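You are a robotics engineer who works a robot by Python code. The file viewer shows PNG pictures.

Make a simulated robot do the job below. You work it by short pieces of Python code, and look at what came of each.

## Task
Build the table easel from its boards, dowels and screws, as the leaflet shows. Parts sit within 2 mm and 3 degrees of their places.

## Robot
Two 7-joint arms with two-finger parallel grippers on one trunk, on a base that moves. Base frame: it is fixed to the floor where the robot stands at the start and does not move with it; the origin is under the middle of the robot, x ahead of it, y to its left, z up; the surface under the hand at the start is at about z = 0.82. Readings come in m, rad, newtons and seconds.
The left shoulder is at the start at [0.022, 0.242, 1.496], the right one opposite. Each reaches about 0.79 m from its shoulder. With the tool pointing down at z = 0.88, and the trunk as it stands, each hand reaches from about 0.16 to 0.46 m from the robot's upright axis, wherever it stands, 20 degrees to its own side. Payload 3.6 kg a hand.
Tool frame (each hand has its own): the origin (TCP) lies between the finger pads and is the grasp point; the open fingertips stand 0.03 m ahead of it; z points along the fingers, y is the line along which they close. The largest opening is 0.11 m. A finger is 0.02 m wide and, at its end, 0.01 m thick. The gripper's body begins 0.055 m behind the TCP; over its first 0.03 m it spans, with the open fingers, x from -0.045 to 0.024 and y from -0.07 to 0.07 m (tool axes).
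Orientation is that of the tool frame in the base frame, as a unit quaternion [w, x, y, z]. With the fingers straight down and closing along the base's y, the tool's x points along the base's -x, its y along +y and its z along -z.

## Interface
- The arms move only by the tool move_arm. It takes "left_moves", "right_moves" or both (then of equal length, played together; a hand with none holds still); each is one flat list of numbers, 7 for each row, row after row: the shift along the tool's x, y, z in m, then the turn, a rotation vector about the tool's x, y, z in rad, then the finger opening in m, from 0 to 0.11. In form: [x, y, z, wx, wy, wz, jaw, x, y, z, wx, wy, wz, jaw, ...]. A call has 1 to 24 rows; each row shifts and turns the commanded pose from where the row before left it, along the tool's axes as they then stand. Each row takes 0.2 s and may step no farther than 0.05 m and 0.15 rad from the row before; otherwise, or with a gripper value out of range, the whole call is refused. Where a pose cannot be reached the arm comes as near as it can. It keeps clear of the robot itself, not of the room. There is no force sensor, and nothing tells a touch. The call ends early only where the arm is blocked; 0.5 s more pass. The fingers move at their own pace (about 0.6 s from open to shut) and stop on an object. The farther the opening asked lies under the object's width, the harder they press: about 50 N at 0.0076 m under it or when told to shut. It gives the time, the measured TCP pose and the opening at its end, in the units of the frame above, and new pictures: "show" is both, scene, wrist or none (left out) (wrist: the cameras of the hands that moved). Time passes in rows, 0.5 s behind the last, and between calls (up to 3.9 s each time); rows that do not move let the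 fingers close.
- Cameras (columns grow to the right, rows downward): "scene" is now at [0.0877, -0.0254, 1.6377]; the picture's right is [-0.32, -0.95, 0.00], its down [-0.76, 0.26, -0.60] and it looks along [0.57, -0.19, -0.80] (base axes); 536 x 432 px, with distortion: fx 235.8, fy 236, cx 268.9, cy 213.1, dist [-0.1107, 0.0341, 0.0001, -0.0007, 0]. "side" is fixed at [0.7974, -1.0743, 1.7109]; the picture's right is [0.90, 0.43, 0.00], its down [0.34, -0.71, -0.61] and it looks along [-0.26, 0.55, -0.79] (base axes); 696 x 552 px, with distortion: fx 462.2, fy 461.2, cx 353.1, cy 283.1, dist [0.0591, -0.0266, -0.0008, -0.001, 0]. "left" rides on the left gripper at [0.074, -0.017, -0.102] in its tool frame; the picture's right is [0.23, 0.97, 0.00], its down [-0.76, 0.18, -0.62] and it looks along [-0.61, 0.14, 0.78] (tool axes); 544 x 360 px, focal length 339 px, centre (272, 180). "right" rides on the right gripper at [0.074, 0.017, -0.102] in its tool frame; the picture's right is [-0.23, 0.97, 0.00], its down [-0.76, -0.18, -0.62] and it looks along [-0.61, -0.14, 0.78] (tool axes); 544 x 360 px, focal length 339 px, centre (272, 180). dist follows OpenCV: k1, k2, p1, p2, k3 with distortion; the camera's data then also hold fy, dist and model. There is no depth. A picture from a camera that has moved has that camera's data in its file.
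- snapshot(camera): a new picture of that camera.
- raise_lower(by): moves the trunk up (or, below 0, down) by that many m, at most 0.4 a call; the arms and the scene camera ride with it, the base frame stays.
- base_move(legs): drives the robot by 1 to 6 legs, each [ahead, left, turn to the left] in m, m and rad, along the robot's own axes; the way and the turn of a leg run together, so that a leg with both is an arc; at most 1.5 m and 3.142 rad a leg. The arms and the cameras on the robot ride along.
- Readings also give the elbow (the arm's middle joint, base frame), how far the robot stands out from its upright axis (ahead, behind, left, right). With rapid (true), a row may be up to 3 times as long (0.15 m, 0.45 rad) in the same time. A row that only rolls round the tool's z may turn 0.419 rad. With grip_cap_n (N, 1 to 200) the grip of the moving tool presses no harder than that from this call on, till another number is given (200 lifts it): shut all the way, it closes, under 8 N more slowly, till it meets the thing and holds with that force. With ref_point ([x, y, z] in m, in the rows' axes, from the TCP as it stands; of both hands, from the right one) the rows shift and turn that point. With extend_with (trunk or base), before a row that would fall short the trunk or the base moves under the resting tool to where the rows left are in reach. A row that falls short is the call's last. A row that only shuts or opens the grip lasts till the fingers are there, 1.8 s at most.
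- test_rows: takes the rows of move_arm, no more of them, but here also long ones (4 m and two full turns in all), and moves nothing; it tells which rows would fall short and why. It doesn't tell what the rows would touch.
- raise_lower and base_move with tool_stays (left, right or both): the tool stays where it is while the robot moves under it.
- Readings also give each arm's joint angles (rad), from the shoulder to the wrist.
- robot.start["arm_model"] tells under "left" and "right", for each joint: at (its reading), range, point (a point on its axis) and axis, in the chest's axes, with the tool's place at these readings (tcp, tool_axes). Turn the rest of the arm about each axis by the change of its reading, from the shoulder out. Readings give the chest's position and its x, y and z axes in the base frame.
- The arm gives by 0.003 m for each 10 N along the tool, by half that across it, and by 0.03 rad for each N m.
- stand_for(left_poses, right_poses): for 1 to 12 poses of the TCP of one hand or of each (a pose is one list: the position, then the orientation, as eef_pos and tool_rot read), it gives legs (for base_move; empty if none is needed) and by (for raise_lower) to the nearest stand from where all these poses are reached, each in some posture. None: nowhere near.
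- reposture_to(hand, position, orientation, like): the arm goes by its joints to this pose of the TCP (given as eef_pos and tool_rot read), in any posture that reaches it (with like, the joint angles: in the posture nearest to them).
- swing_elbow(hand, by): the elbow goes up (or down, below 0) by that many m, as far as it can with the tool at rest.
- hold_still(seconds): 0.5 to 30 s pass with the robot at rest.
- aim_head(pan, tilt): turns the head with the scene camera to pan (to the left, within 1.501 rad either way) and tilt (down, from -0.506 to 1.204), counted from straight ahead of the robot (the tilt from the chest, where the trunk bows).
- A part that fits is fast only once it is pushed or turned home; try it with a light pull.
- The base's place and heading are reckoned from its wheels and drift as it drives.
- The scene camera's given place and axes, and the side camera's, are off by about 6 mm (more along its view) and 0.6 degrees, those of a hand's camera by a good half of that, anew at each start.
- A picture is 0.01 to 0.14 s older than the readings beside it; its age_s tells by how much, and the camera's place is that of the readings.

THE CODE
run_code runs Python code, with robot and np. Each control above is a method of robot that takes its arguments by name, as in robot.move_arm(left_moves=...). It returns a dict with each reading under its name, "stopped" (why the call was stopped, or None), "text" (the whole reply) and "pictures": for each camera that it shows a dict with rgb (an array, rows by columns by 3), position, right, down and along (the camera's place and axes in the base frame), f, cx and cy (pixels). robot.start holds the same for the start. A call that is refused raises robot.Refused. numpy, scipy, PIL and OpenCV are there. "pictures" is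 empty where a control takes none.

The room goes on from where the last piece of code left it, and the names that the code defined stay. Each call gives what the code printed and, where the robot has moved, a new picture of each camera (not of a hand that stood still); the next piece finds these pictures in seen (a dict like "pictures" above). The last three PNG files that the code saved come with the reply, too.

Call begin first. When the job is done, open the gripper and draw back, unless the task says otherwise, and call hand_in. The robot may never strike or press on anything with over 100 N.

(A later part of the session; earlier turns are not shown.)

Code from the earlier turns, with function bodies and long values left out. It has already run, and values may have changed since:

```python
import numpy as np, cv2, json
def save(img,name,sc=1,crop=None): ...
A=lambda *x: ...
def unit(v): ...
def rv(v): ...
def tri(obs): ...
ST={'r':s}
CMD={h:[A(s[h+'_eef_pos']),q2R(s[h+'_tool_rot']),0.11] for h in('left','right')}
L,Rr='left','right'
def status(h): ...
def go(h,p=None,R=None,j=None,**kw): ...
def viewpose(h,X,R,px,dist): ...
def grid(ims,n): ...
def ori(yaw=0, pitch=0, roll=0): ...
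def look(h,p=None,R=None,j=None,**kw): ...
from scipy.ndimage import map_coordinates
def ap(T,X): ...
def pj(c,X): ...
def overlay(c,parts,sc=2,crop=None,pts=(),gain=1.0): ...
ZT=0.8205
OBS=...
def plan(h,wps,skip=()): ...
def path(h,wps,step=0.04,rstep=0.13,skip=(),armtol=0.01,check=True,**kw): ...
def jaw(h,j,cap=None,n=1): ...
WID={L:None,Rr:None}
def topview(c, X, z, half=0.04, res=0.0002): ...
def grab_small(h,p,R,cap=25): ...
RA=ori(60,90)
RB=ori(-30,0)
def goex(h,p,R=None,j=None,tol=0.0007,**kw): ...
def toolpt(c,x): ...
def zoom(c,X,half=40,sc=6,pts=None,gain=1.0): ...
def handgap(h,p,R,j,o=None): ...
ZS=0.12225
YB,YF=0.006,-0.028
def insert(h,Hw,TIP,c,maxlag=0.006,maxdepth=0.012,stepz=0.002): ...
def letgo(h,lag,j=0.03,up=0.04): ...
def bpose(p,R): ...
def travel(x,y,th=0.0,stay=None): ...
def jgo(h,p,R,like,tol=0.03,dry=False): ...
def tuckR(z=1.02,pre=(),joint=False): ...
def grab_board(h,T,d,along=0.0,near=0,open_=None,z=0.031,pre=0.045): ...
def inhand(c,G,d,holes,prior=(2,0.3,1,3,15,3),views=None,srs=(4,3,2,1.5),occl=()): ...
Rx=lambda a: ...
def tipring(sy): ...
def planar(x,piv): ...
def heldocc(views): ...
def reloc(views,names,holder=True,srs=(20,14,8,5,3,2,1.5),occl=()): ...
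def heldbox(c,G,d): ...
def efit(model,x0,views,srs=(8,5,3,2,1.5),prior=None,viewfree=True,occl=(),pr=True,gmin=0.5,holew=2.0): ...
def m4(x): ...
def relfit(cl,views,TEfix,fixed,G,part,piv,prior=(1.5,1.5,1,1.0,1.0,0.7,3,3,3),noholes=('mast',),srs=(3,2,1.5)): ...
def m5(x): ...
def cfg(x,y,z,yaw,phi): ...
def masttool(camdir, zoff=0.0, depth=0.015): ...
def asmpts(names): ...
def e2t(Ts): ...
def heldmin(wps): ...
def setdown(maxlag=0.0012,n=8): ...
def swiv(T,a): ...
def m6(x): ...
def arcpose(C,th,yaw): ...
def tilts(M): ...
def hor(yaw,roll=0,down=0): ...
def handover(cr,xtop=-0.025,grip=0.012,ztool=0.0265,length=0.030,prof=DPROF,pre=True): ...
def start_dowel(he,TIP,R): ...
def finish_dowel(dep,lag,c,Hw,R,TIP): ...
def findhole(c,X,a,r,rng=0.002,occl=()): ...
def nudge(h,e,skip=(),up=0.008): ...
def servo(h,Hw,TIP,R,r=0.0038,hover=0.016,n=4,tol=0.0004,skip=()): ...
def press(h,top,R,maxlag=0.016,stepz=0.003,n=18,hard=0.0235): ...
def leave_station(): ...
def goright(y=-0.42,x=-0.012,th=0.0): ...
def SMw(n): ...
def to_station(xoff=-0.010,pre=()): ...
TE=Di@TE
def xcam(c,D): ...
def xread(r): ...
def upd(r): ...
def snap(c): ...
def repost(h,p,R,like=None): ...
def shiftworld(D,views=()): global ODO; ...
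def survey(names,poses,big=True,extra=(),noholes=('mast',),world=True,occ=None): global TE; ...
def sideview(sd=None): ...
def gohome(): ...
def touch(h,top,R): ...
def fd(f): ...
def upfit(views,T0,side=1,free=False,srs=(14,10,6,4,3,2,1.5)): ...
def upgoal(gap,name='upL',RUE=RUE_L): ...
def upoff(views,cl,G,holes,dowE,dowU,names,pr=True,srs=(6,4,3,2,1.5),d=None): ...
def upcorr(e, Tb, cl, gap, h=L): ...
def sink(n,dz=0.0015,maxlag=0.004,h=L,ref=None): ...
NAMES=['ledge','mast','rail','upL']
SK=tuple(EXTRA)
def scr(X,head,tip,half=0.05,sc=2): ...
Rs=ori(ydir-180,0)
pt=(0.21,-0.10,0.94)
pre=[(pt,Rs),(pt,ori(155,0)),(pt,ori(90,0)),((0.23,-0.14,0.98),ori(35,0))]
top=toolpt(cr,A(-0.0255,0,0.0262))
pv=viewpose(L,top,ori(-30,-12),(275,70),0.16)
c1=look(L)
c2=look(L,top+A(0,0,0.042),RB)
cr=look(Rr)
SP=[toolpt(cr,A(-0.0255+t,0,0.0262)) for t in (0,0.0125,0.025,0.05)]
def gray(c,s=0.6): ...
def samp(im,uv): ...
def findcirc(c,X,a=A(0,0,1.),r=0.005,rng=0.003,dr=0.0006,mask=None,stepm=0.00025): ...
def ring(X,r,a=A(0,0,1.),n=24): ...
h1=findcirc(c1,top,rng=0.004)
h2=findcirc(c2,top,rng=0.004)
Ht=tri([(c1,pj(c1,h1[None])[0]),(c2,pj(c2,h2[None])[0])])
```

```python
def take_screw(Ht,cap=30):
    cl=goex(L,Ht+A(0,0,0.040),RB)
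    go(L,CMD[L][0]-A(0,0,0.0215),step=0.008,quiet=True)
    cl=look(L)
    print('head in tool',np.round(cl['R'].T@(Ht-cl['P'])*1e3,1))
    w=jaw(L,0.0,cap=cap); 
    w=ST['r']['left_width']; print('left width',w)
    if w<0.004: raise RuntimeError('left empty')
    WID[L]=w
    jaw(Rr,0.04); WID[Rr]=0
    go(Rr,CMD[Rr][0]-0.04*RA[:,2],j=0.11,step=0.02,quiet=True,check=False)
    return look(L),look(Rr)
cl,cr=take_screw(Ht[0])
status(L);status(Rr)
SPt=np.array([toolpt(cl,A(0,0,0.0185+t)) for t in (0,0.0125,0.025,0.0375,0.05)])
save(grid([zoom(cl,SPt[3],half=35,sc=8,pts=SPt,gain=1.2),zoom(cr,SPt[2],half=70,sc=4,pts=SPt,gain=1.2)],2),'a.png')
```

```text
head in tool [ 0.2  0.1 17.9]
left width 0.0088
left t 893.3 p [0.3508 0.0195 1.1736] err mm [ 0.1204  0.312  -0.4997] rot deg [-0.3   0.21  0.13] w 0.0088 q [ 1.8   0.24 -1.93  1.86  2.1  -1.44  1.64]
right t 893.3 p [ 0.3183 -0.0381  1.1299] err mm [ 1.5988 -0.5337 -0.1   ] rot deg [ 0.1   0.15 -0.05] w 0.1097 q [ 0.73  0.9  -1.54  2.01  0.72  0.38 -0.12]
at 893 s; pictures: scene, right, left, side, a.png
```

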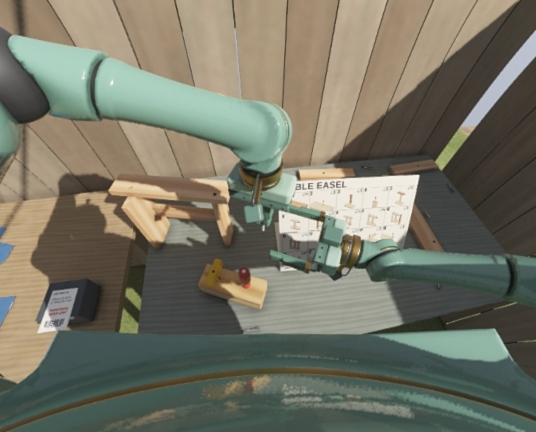

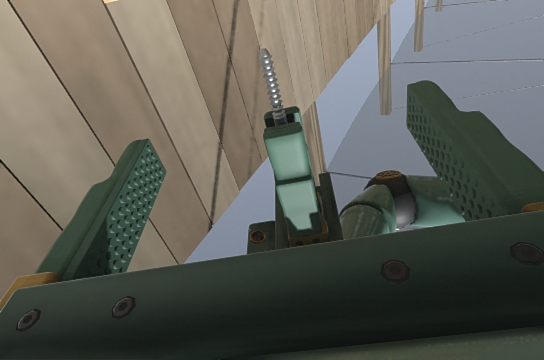

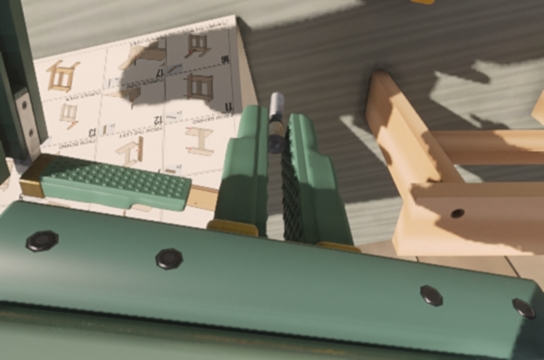

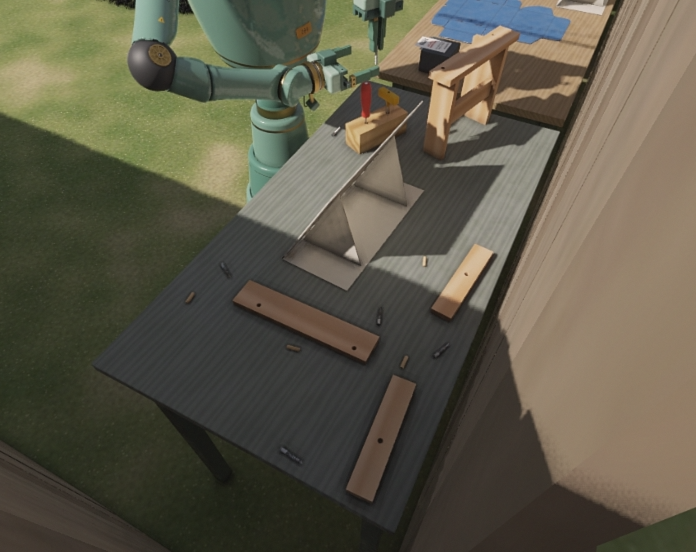

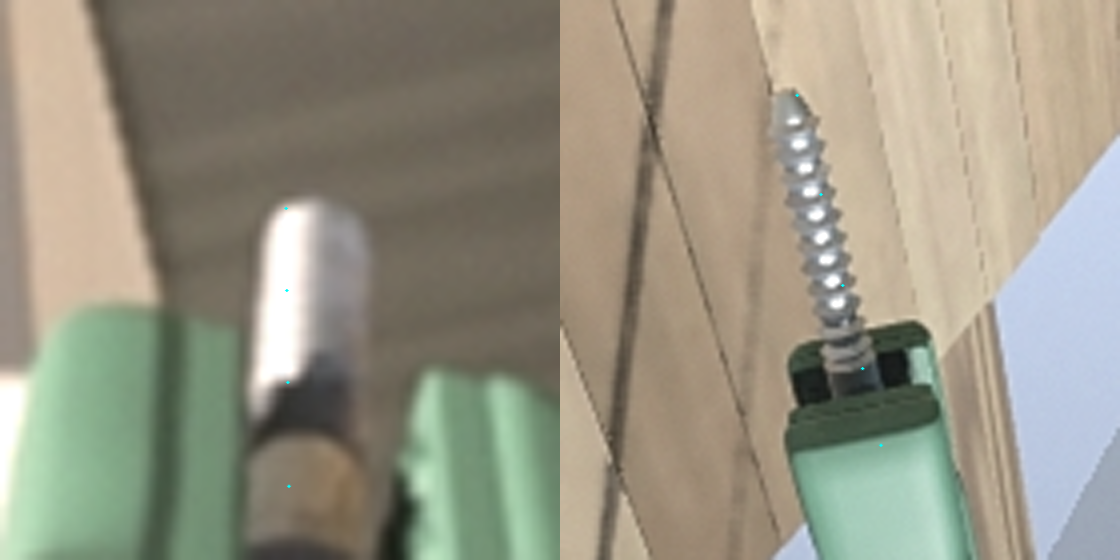

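```python
def rodoff(c,P0,P1,r,rng=0.004,dr=0.0006,n=30):
    im=np.log(gray(c,0.5)+15)
    ax=unit(P1-P0); M=(P0+P1)/2; s=unit(np.cross(ax,M-c['position']))
    offs=np.arange(-rng-r-0.002,rng+r+0.002,0.0001)
    t=np.linspace(0,1,n)[:,None]; C=P0+t*(P1-P0)
    prof=np.array([samp(im,pj(c,C+o*s)) for o in offs])   # offs x n x 3
    k=int(round(dr/0.0001)); g=np.zeros(len(offs))
    g[k:-k]=np.sqrt(np.linalg.norm(prof[2*k:]-prof[:-2*k],axis=2)).mean(1)
    best=(-1,)
    for rr in np.arange(r-0.0005,r+0.00031,0.0001):
        kr=int(round(rr/0.0001))
        sc=np.sqrt(g[2*kr:]*g[:-2*kr]); o=offs[kr:-kr]
        sc=np.where(np.abs(o)<=rng,sc,0)
        i=np.argmax(sc)
        if sc[i]>best[0]: best=(sc[i],o[i],rr)
    return best[1],s,best[2],best[0]
def rodfit(cl,obs,x0=(0,0.0007),zref=0.0185,prior=(0.002,0.0005,0.05,0.05),pr=True):
    # obs: list of (camera,z0,z1,r); line in tool frame x=a+c(z-zref), y=b+d(z-zref)
    Am=[];bm=[]
    for c,z0,z1,r in obs:
        o,s,rr,q=rodoff(c,toolpt(cl,A(x0[0],x0[1],z0)),toolpt(cl,A(x0[0],x0[1],z1)),r)
        st=cl['R'].T@s; zm=(z0+z1)/2-zref
        w=1/0.0003 if c is cl else 1/0.0006
        Am.append(w*A(st[0],st[1],st[0]*zm,st[1]*zm)); bm.append(w*o)
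        if pr: print('  off %.2f r %.1f q %.2f'%(o*1e3,rr*1e3,q),np.round(st,2))
    Am=np.vstack([Am,np.diag(1/A(*prior))]); bm=np.r_[bm,np.zeros(4)]
    x=np.linalg.lstsq(Am,bm,rcond=None)[0]; x[:2]+=x0
    return lambda z: A(x[0]+x[2]*(z-zref),x[1]+x[3]*(z-zref),z)
def screwfit(cl,cr):
    f=rodfit(cl,[(cl,0.036,0.046,0.0035),(cl,0.048,0.060,0.0034),(cr,0.036,0.048,0.0032),(cr,0.050,0.063,0.0032)])
    tip=f(0.0682); ax=unit(tip-f(0.0185)); print('tip',np.round(tip*1e3,2),'axis deg',np.round(np.degrees(ax[:2]),1))
    P=np.array([toolpt(cl,f(z)) for z in np.linspace(0.0185,0.0682,9)])
    save(grid([zoom(cl,P[6],half=30,sc=8,pts=P,gain=1.2),zoom(cr,P[5],half=60,sc=4,pts=P,gain=1.2)],2),'h.png')
    return tip,ax
TIP,AX=screwfit(cl,cr)
```

```text
off -0.00 r 3.0 q 0.73 [-0.25 -0.97  0.  ]
  off -1.00 r 3.5 q 0.76 [-0.25 -0.97 -0.  ]
  off 1.50 r 2.8 q 0.58 [-1.   -0.09 -0.  ]
  off 1.30 r 2.7 q 0.51 [-1.   -0.09 -0.  ]
tip [-1.44  2.41 68.2 ] axis deg [0.1 2.2]
at 893 s; pictures: h.png
```

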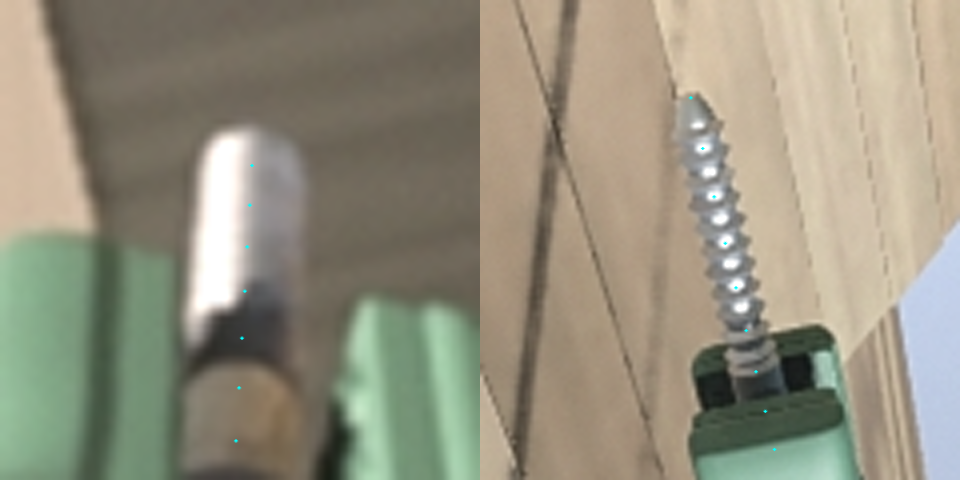

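```python
TIP=A(-0.0009,0.0022,0.0682); AX=unit(A(0.0,0.033,1.0))
def Rvert(AX,yaw):
    R=ori(yaw,0); v=R@AX; w=np.cross(v,A(0,0,-1.))
    return rv(w/ max(np.linalg.norm(w),1e-9)*np.arcsin(np.linalg.norm(w)))@R
go(L,(0.42,0.12,1.24),ori(-25,0),quiet=True)
survey(NAMES,[((0.50,0.22,1.24),ori(-16,-6)),((0.50,0.15,1.22),ori(-16,-6))])
Hw=ap(TE,A(-0.140,YF,ZS)); Rw=Rvert(AX,-16); print(Hw,Rw@AX)
c,hp=servo(L,Hw,TIP,Rw,r=0.005,hover=0.012,skip=SK)
print(hp,(hp-Hw)*1e3)
save(servo.im,'a.png',2)
```

```text
moved [ 0.3 -0.5  0.3]
fit n 862 med px 0.22 in 0.92 x [-0.23 -0.07  0.26 -0.53  1.26 -0.19] sd [0.41 0.41 0.28 1.16 1.16 1.11]
[0.4977 0.1269 1.0837] [-0. -0. -1.]
hole-tip mm [[1.25, -0.41], [-0.47, -0.04], [-0.32, -0.68], [-0.59, 0.04]]
[0.4972 0.1261 1.0837] [-0.5831 -0.7661  0.    ]
at 906 s; pictures: scene, right, left, side, s.png, a.png
```

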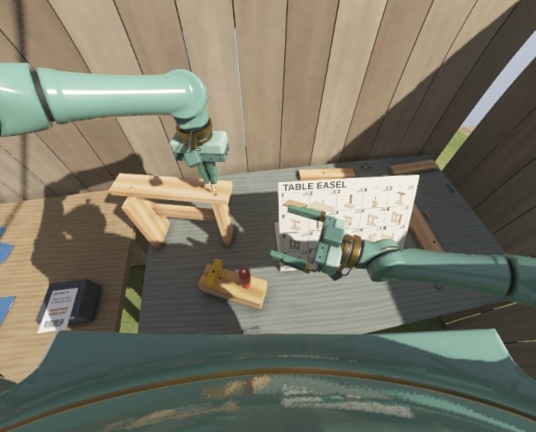

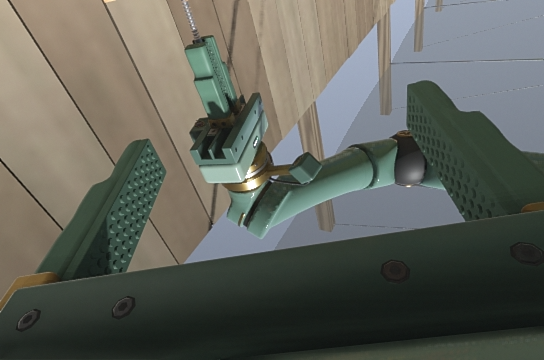

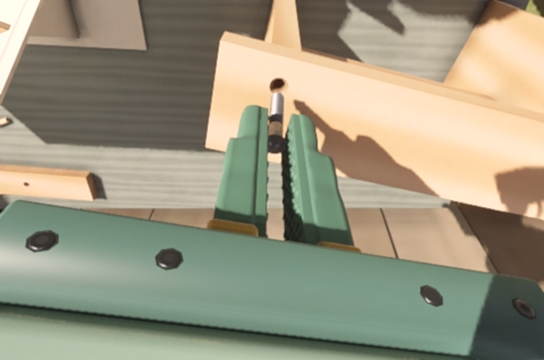

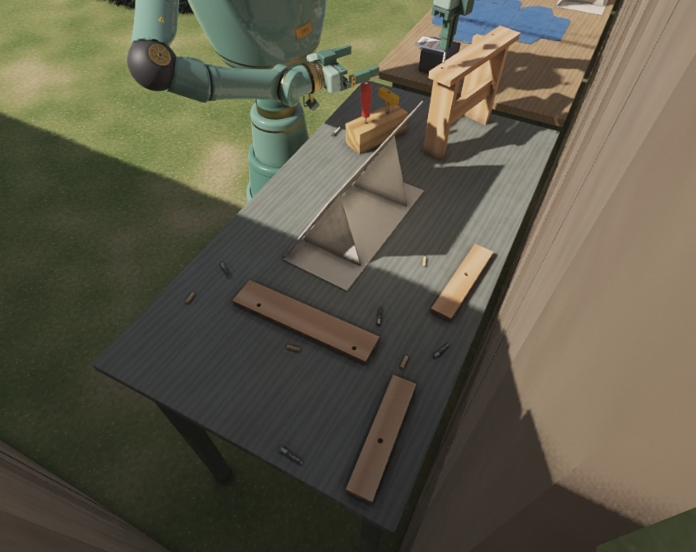

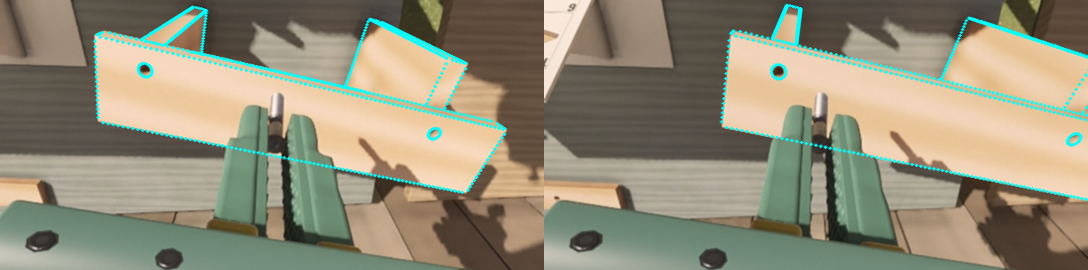

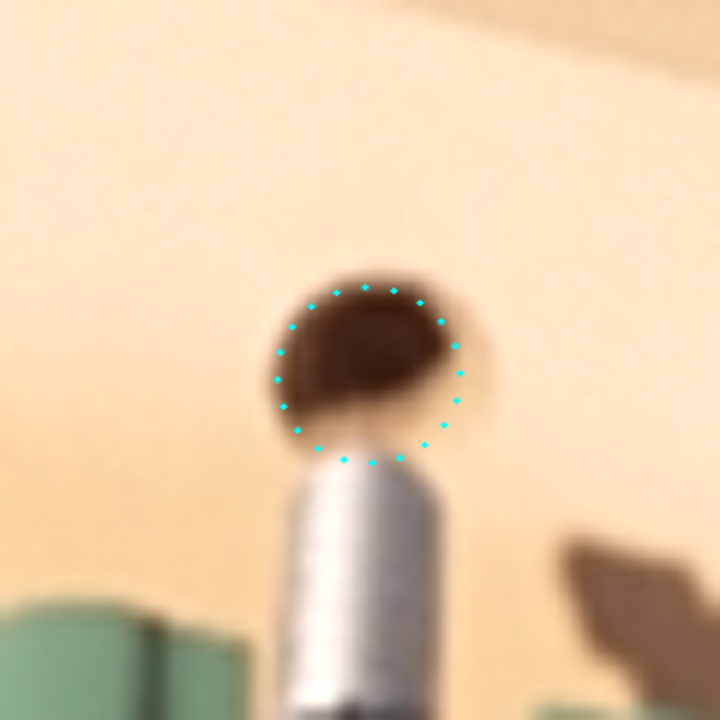

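```python
c=nudge(L,A(0,0.0007,0),skip=SK); c=look(L)
print((toolpt(c,TIP)-Hw)*1e3)
out=insert(L,Hw,TIP,c,maxlag=0.002,maxdepth=0.026,stepz=0.002)
print(out)
c=look(L); save(zoom(c,Hw+A(0,0,0.01),half=35,sc=8),'a.png')
```

```text
[ 0.1171 -0.1846 11.3866]
(depth, lag) mm [(-0.6, 0.9), (2.6, -0.3), (3.5, 0.8), (5.2, 1.1), (7.7, 0.6), (10.5, -0.2), (12.2, 0.1), (14.1, 0.2), (16.4, -0.1), (18.8, -0.5), (20.4, -0.1), (21.0, 1.3), (21.2, 3.1)] side [-0.4  1.1]
(np.float64(0.021235805709890032), np.float64(0.003060808548343341), {'position': array([0.4213, 0.1337, 1.2344]), 'right': array([ 0.0464,  0.9985, -0.0304]), 'down': array([ 0.7888, -0.0179,  0.6143]), 'along': array([ 0.6129, -0.0525, -0.7884]), 'f': 338.6, 'cx': 272.0, 'cy': 180.0, 'age_s': 0.022, 'rgb': array([[[234, 220, 205],
        [240, 224, 211],
        [243, 227, 214],
        ...,
        [ 77,  73,  69],
        [ 76,  72,  68],
        [ 77,  72,  70]],

       [[237, 223, 209],
        [241, 225, 212],
        [243, 226, 213],
        ...,
        [ 78,  74,  70],
        [ 77,  73,  69],
        [ 78,  74,  71]],

       [[240, 225, 211],
        [242, 226, 212],
        [242, 226, 213],
        ...,
        [ 79,  75,  71],
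        [ 79,  76,  71],
        [ 79,  76,  71]],

       ...,

       [[161, 172, 153],
        [162, 173, 154],
        [162, 174, 154],
        ...,
        [ 50,  59,  57],
        [ 48,  58,  56],
        [ 50,  59,  57]],

       [[161, 172, 152],
        [163, 174, 155],
        [162, 174, 155],
        ...,
        [ 56,  66,  64],
        [ 54,  65,  63],
        [ 56,  66,  65]],

       [[163, 175, 155],
        [162, 174, 154],
        [161, 173, 154],
        ...,
        [ 65,  76,  75],
        [ 64,  76,  74],
        [ 64,  75,  74]]], shape=(360, 544, 3), dtype=uint8), 'h': 'left', 'tp': array([0.4965, 0.1282, 1.1305]), 'tR': array([[-0.9628,  0.27  , -0.007 ],
       [ 0.2701,  0.9623, -0.0313],
       [-0.0018, -0.032 , -0.9995]]), 'cmd': (array([0.4973, 0.1269, 1.1286]), array([[-0.9613,  0.2755, -0.0091],
       [ 0.2756,  0.9607, -0.0317],
       [-0.    , -0.033 , -0.9995]])), 'q': [1.658, 0.499, -1.944, 1.52, 2.079, -1.428, 1.3], 'base': array([-0.0107,  0.0679, -0.1769]), 'w': 0.0088, 'free': False, 'P': array([0.4962, 0.1279, 1.1307]), 'R': array([[-0.9627,  0.2705, -0.0073],
       [ 0.2706,  0.9622, -0.0315],
       [-0.0015, -0.0323, -0.9995]]), 'raw': {'position': array([0.4209, 0.1339, 1.2337]), 'right': array([ 0.0463,  0.9985, -0.0322]), 'down': array([ 0.7862, -0.0165,  0.6179]), 'along': array([ 0.6164, -0.0539, -0.7857]), 'f': 338.6, 'cx': 272.0, 'cy': 180.0, 'age_s': 0.022, 'rgb': array([[[234, 220, 205],
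        [240, 224, 211],
        [243, 227, 214],
        ...,
        [ 77,  73,  69],
        [ 76,  72,  68],
        [ 77,  72,  70]],

       [[237, 223, 209],
        [241, 225, 212],
        [243, 226, 213],
        ...,
        [ 78,  74,  70],
        [ 77,  73,  69],
        [ 78,  74,  71]],

       [[240, 225, 211],
        [242, 226, 212],
        [242, 226, 213],
        ...,
        [ 79,  75,  71],
        [ 79,  76,  71],
        [ 79,  76,  71]],

       ...,

       [[161, 172, 153],
        [162, 173, 154],
        [162, 174, 154],
        ...,
        [ 50,  59,  57],
        [ 48,  58,  56],
        [ 50,  59,  57]],

       [[161, 172, 152],
        [163, 174, 155],
        [162, 174, 155],
        ...,
        [ 56,  66,  64],
        [ 54,  65,  63],
        [ 56,  66,  65]],

       [[163, 175, 155],
        [162, 174, 154],
        [161, 173, 154],
        ...,
        [ 65,  76,  75],
        [ 64,  76,  74],
        [ 64,  75,  74]]], shape=(360, 544, 3), dtype=uint8), 'h': 'left', 'tp': array([0.4965, 0.1282, 1.1305]), 'tR': array([[-0.9628,  0.27  , -0.007 ],
       [ 0.2701,  0.9623, -0.0313],
       [-0.0018, -0.032 , -0.9995]]), 'cmd': (array([0.4973, 0.1269, 1.1286]), array([[-0.9613,  0.2755, -0.0091],
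       [ 0.2756,  0.9607, -0.0317],
       [-0.    , -0.033 , -0.9995]])), 'q': [1.658, 0.499, -1.944, 1.52, 2.079, -1.428, 1.3], 'base': array([-0.0107,  0.0679, -0.1769]), 'w': 0.0088, 'free': False}})
at 917 s; pictures: scene, right, left, side, a.png
```

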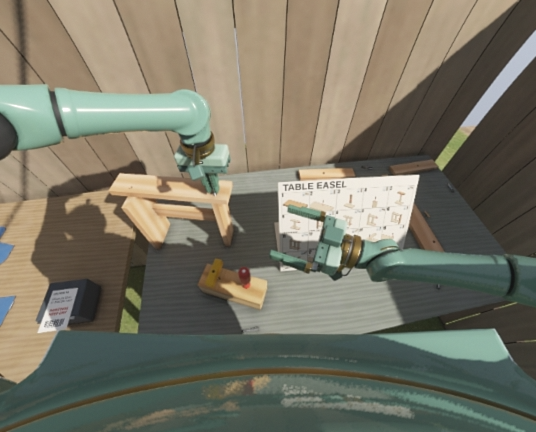

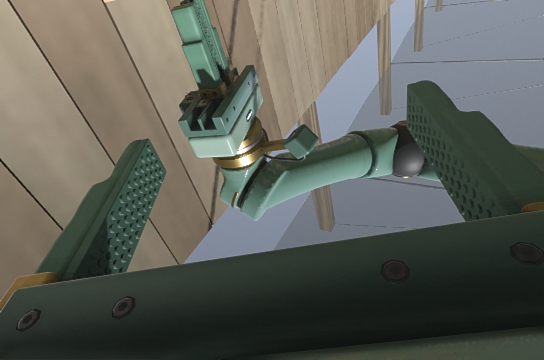

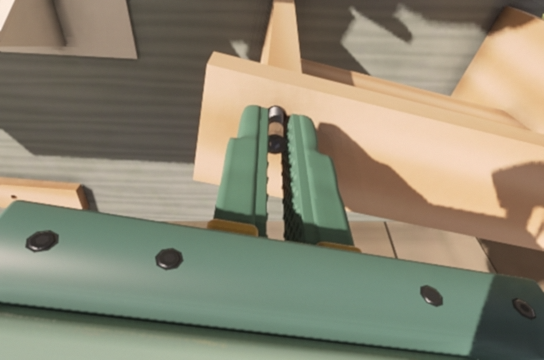

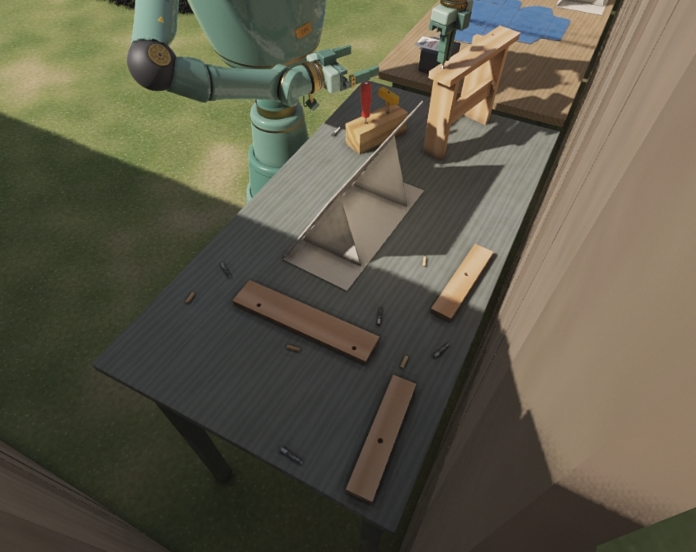

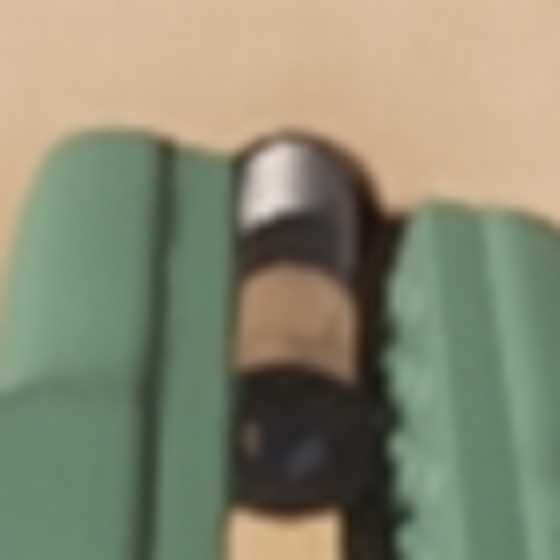

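```python
letgo(L,0.003,j=0.03,up=0.04)
c=look(L,Hw+A(0,0,0.029+0.05),ori(-16,0))
top1=Hw+A(0,0,0.029)
h=findcirc(c,top1); print((h-top1)*1e3)
save(zoom(c,top1-A(0,0,0.01),half=35,sc=8,pts=ring(h,0.005)),'b.png')
go(L,(0.52,0.27,1.22),ori(-16,0),quiet=True)
wps=[((0.30,-0.09,1.10),ori(58,45),0.04),((0.24,-0.09,1.02),ori(50,10)),((0.20,-0.04,0.96),ori(60,0))]
plan(Rr,wps)
```

```text
[-2.136  -0.5076  0.    ]
hand {} arm {} q [ 0.81  0.46 -1.72  2.02  1.26 -1.77  0.98] True | every row is in reach
at 921 s; pictures: scene, right, left, side, b.png
```

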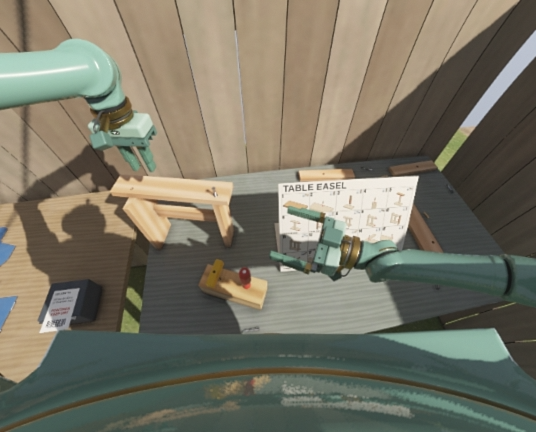

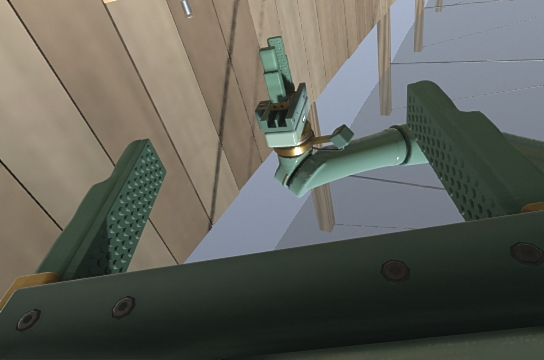

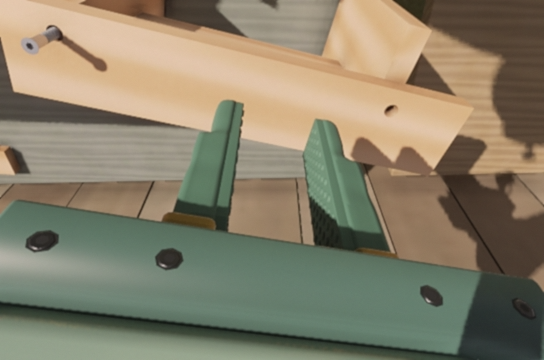

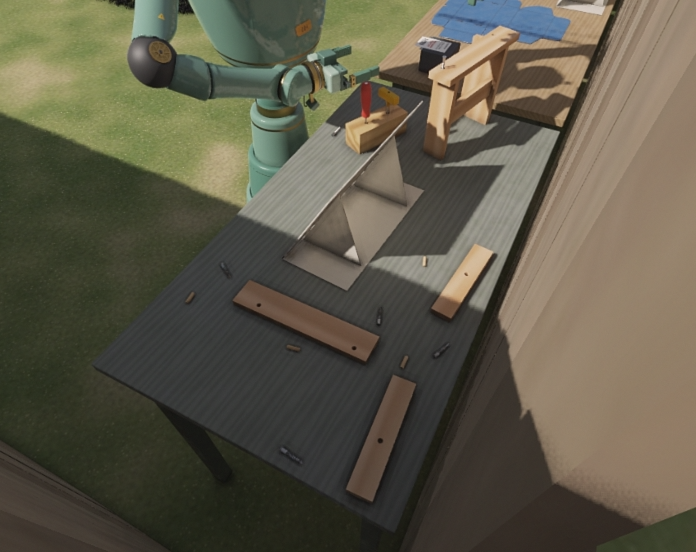

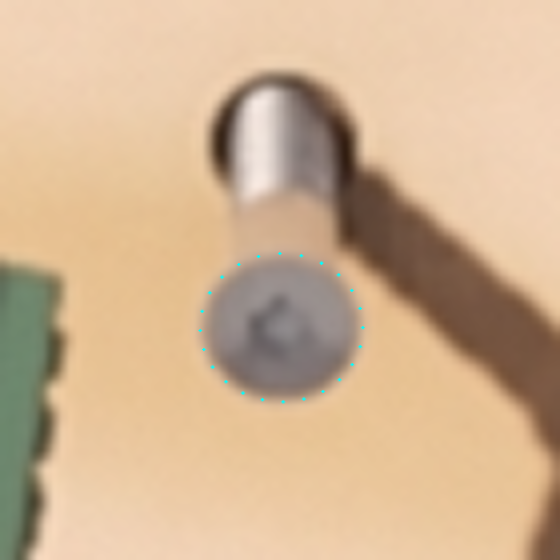

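```python
path(Rr,wps,quiet=True); status(Rr)
c=look(Rr,(0.195,0.02,0.95),ori(70,0)); status(Rr)
X=A(0.192,0.091,ZT+0.0045)
save(topview(c,X,X[2],half=0.05),'a.png',2)
```

```text
right t 924.6 p [ 0.1989 -0.0407  0.9603] err mm [-1.1109 -0.6762  0.3   ] rot deg [ 0.06 -0.1  -0.13] w 0.0398 q [ 0.83  0.46 -1.75  2.02  1.26 -1.74  0.99]
right t 925.9 p [0.197  0.0196 0.9494] err mm [ 2.0346 -0.3584 -0.6   ] rot deg [ 0.06 -0.1  -0.05] w 0.0398 q [ 0.82  0.26 -1.78  1.88  1.28 -1.77  0.9 ]
at 926 s; pictures: scene, right, side, a.png
```

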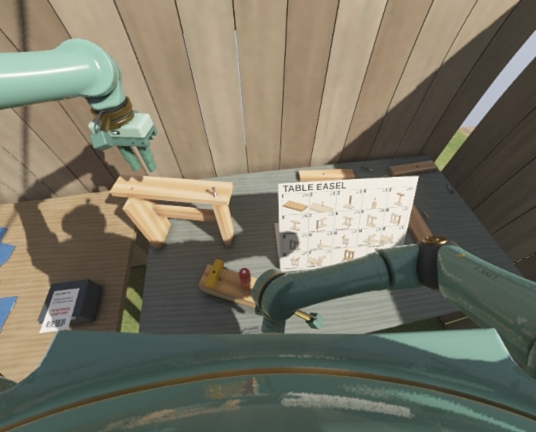

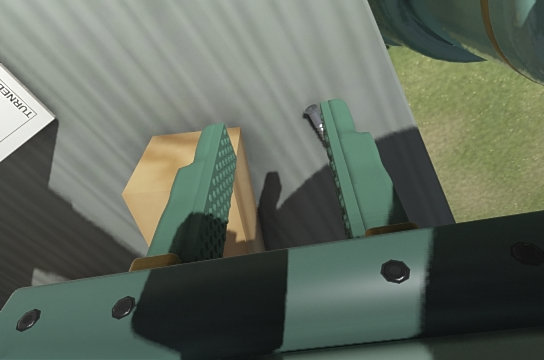

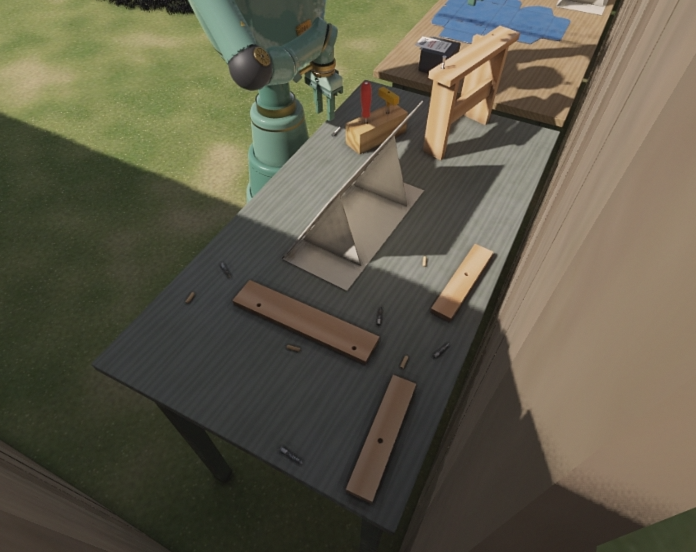

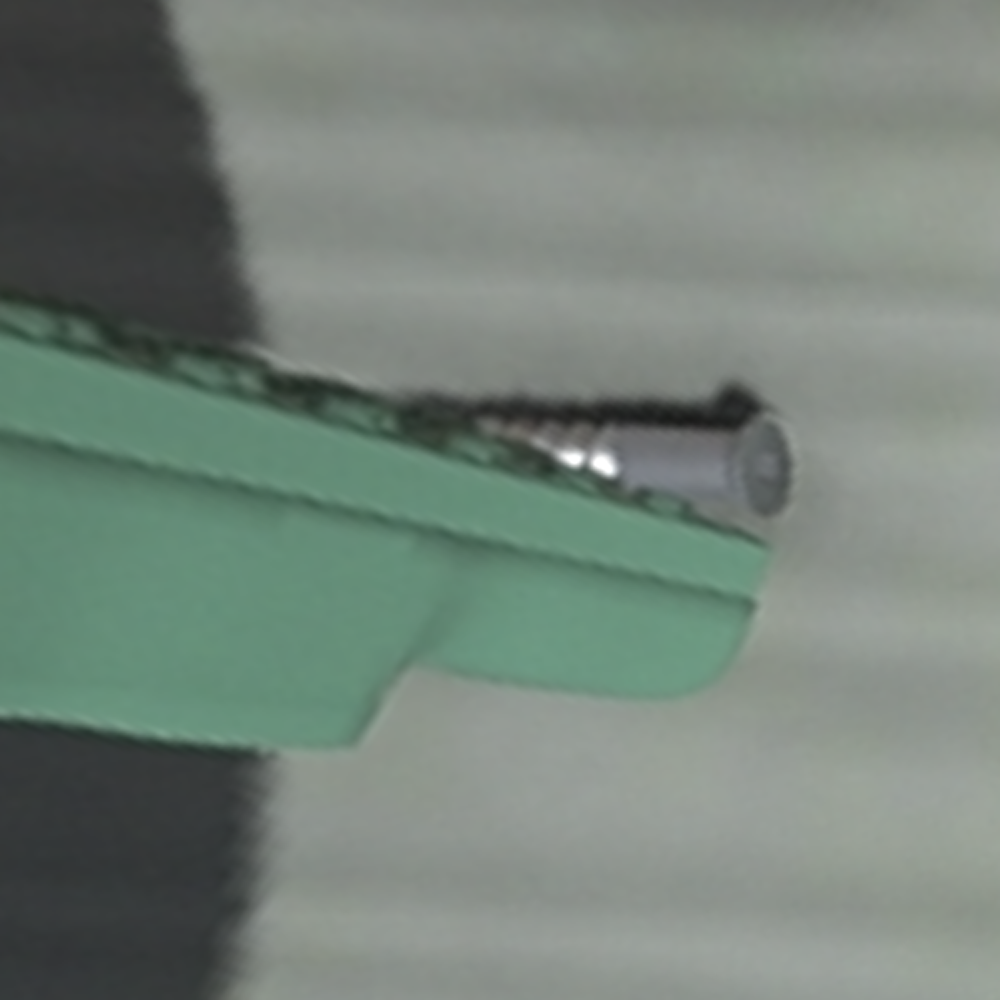

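```python
H,d,ydir=scr(X,(765,465),(270,445))
Rs=ori(ydir-180,0); M_=H+0.0255*d
pt=(0.20,-0.08,0.94)
wps=[(pt,ori(90,0),0.04),(pt,ori(180,0)),(pt,Rs),((M_[0],0.0,0.92),Rs),((M_[0],M_[1],0.885),Rs)]
plan(Rr,wps+[((M_[0],M_[1],0.852),Rs)],skip=('table',))
```

```text
head [0.1955 0.0645 0.825 ] tip [0.1975 0.114  0.825 ] len 49.5 dir 87.7
hand {'holder': 0.014, 'red': 0.014} arm {'red': 0.038} q [ 0.93 -0.16 -2.23  1.35  1.26 -1.18 -2.6 ] True | every row is in reach
at 926 s; pictures: scene, side
```

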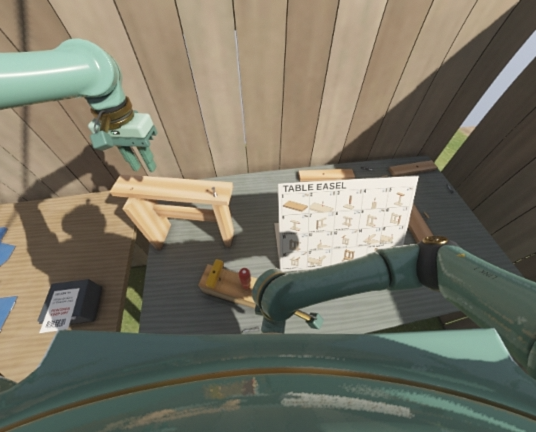

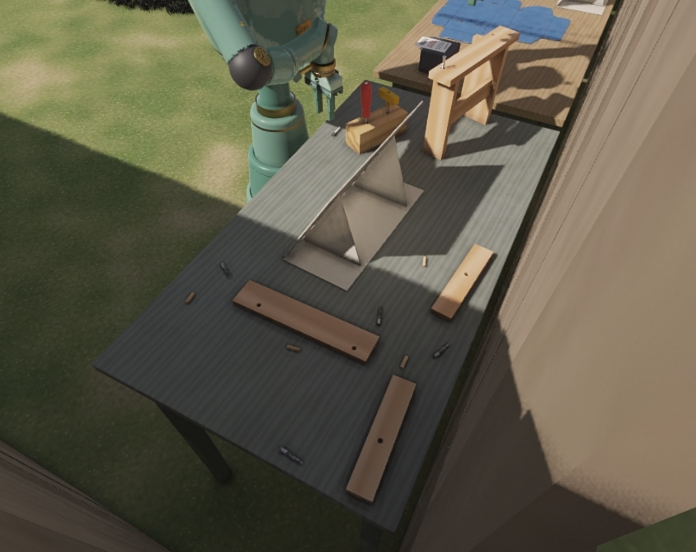

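```python
parts=[(OBS[k][0],OBS[k][1],[]) for k in ('holder','red','key')]
cs=snap('scene')
save(grid([overlay(c,parts,sc=2,crop=(60,60,360,270))],1),'a.png')
cl=look(L,(0.40,0.17,1.20),ori(-16,-25))
save(overlay(cl,parts,sc=2),'b.png')
```

```text
at 928 s; pictures: scene, left, side, a.png, b.png
```

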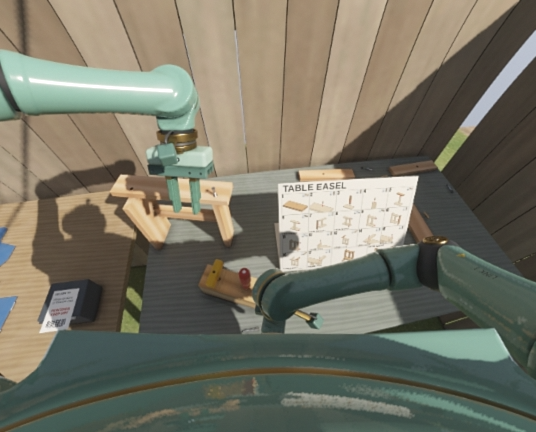

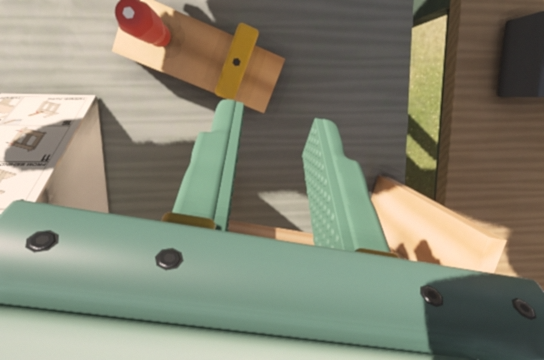

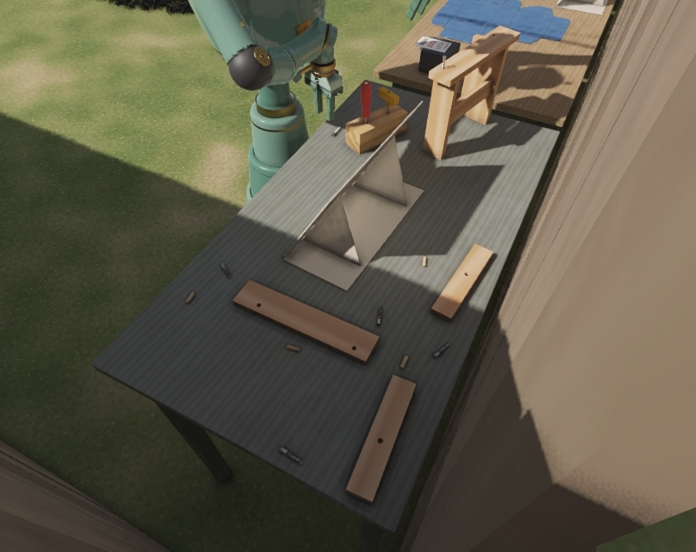

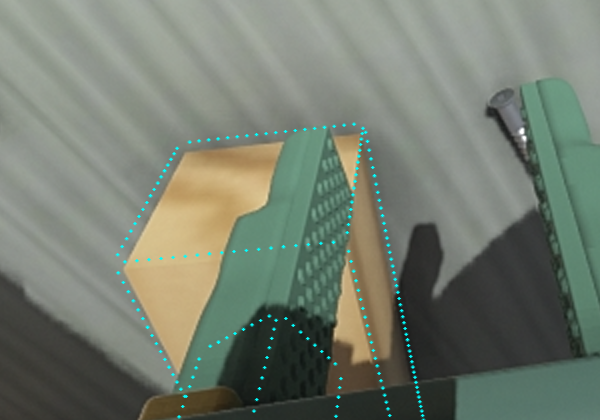

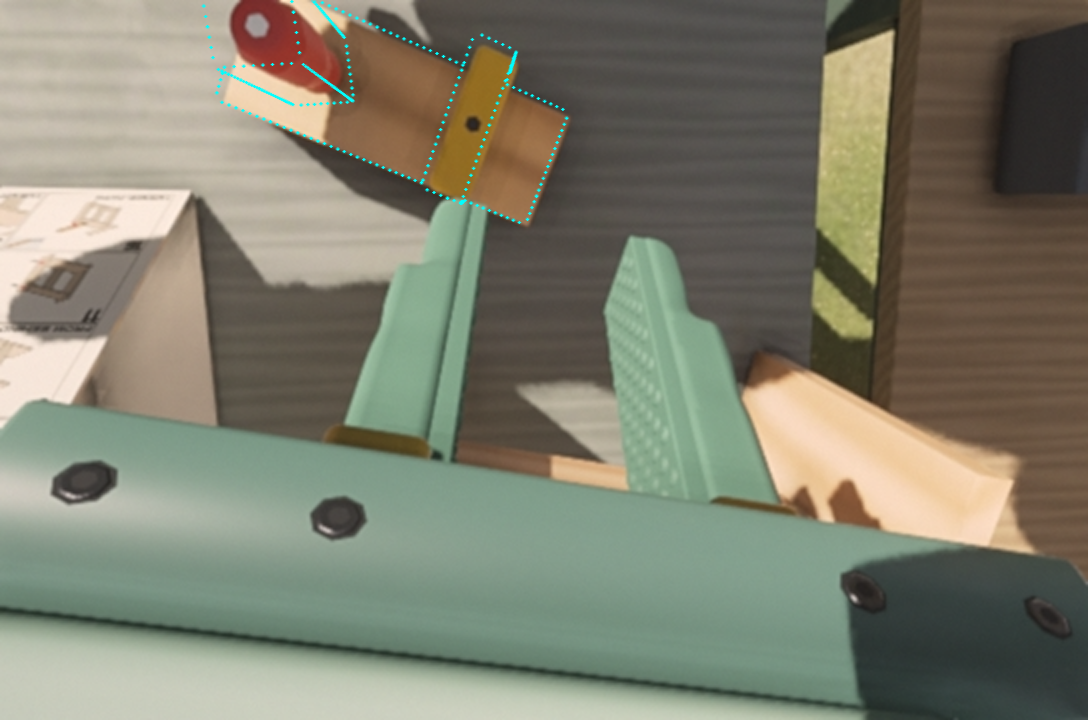

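```python
go(L,(0.52,0.27,1.22),ori(-16,0),quiet=True)
path(Rr,wps,quiet=True)
c=look(Rr); status(Rr)
X=A(M_[0],M_[1],ZT+0.0045)
save(topview(c,X,X[2],half=0.05),'a.png',2)
```

```text
right t 938.3 p [0.1988 0.0887 0.8852] err mm [ 2.2943 -1.2549  0.2   ] rot deg [ 0.08  0.08 -0.08] w 0.0398 q [ 0.98 -0.11 -2.17  1.48  1.29 -1.29 -2.55]
at 938 s; pictures: scene, right, left, side, a.png
```

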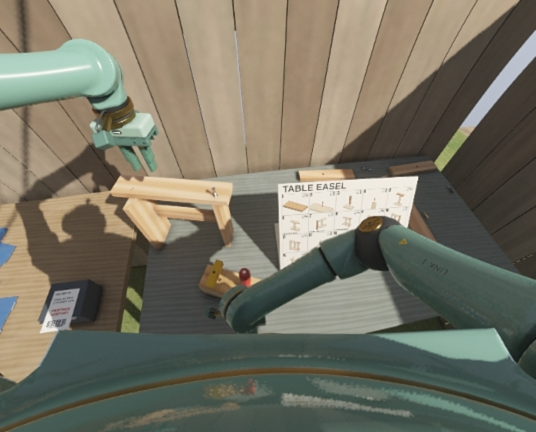

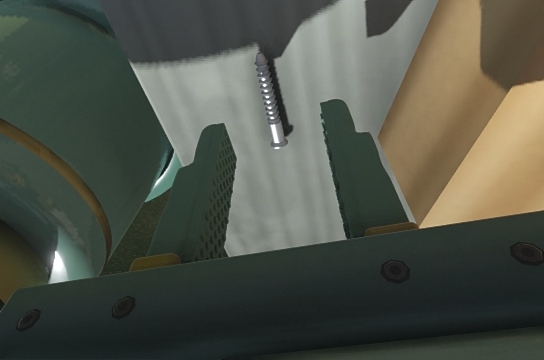

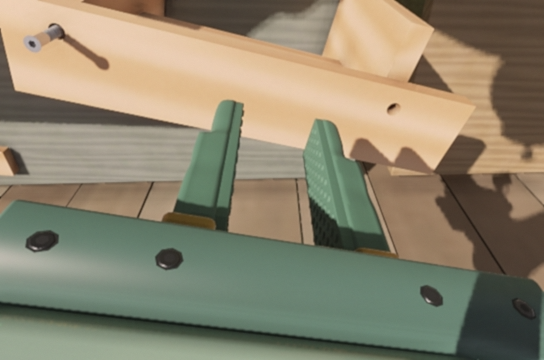

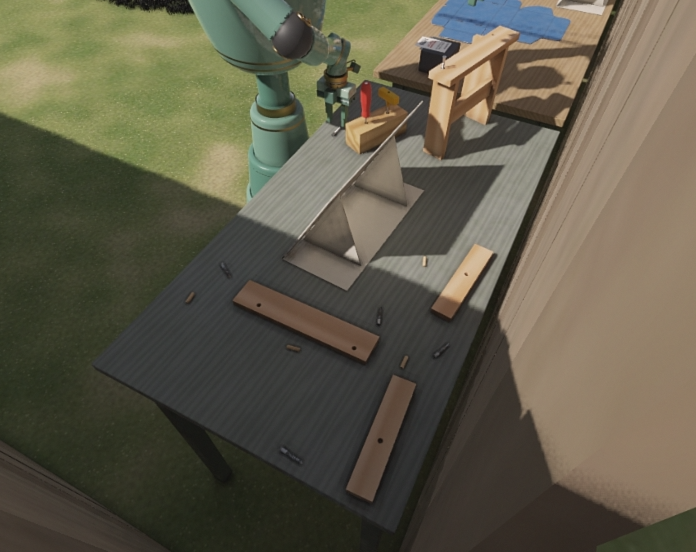

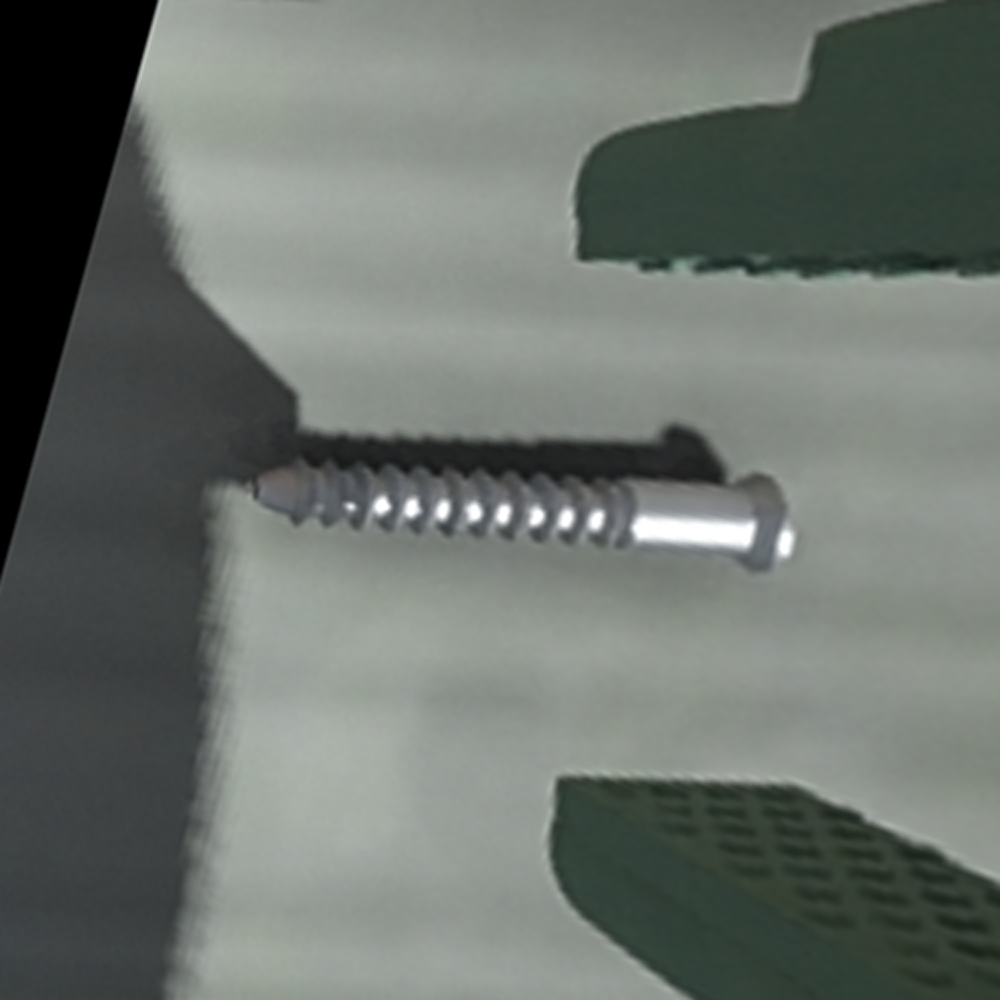

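```python
H,d,ydir=scr(X,(762,522),(255,490))
Rs=ori(ydir-180,0); M_=H+0.0255*d
p=A(M_[0],M_[1],ZT+0.0308)+0.7*(CMD[Rr][0]-c['P'])
grab_small(Rr,p,Rs)
pre=[((M_[0],0.0,0.92),Rs),(pt,Rs),(pt,ori(180,0)),(pt,ori(90,0)),((0.23,-0.14,0.98),ori(35,0))]
cr=to_station(pre=pre); status(Rr)
def screw_head(cr,first=((0.42,0.15,1.22),ori(-25,0),0.03)):
    top=toolpt(cr,A(-0.0255,0,0.0262))
    pv=viewpose(L,top,ori(-30,-12),(275,70),0.16)
    path(L,[first,(pv+A(0,0,0.02),ori(-30,-12)),(pv+A(0,0,0.005),ori(-30,-12))],quiet=True)
    c1=look(L); c2=look(L,top+A(0,0,0.044),RB)
    h1=findcirc(c1,top,rng=0.005); h2=findcirc(c2,top,rng=0.005)
    Ht=tri([(c1,pj(c1,h1[None])[0]),(c2,pj(c2,h2[None])[0])])
    print('head - expected mm',np.round((Ht[0]-top)*1e3,1),Ht[1])
    save(grid([zoom(c1,h1,half=18,sc=10,pts=ring(h1,0.005)),zoom(c2,h2,half=18,sc=10,pts=ring(h2,0.005))],2),'a.png')
    if np.linalg.norm((Ht[0]-top)[:2])>0.004 or abs((Ht[0]-top)[2])>0.004: raise RuntimeError('head far from expected')
    return Ht[0]
Ht=screw_head(cr)
cl,cr=take_screw(Ht)
TIP,AX=screwfit(cl,cr)
```

```text
head [0.1943 0.0638 0.825 ] tip [0.1975 0.1145 0.825 ] len 50.8 dir 86.4
right t 940.0 p [0.1945 0.0898 0.8513] err mm [0.3319 0.011  0.246 ] rot deg [0.02 0.32 0.01] w 0.028 q [ 0.9  -0.13 -2.19  1.34  1.24 -1.22 -2.6 ]
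width 0.0054 0.0054
right t 955.8 p [ 0.3373 -0.0039  1.1301] err mm [ 0.5735 -0.9849  0.1   ] rot deg [-0.05  0.25  0.  ] w 0.0054 q [ 0.79  0.78 -1.59  1.94  0.94  0.36 -0.3 ]
head - expected mm [ 1.7  0.8 -0.4] [0.0005, 0.0005]
head in tool [ 0.4  0.1 18.1]
left width 0.0086
  off 0.20 r 3.2 q 0.62 [-0.25 -0.97 -0.  ]
  off -0.30 r 3.6 q 0.77 [-0.25 -0.97  0.  ]
  off -1.00 r 2.7 q 0.57 [-0.99 -0.11  0.  ]
  off -1.00 r 2.7 q 0.49 [-0.99 -0.11 -0.  ]
tip [ 1.26  0.63 68.2 ] axis deg [0.9 0.2]
at 967 s; pictures: scene, right, left, side, a.png, h.png
```

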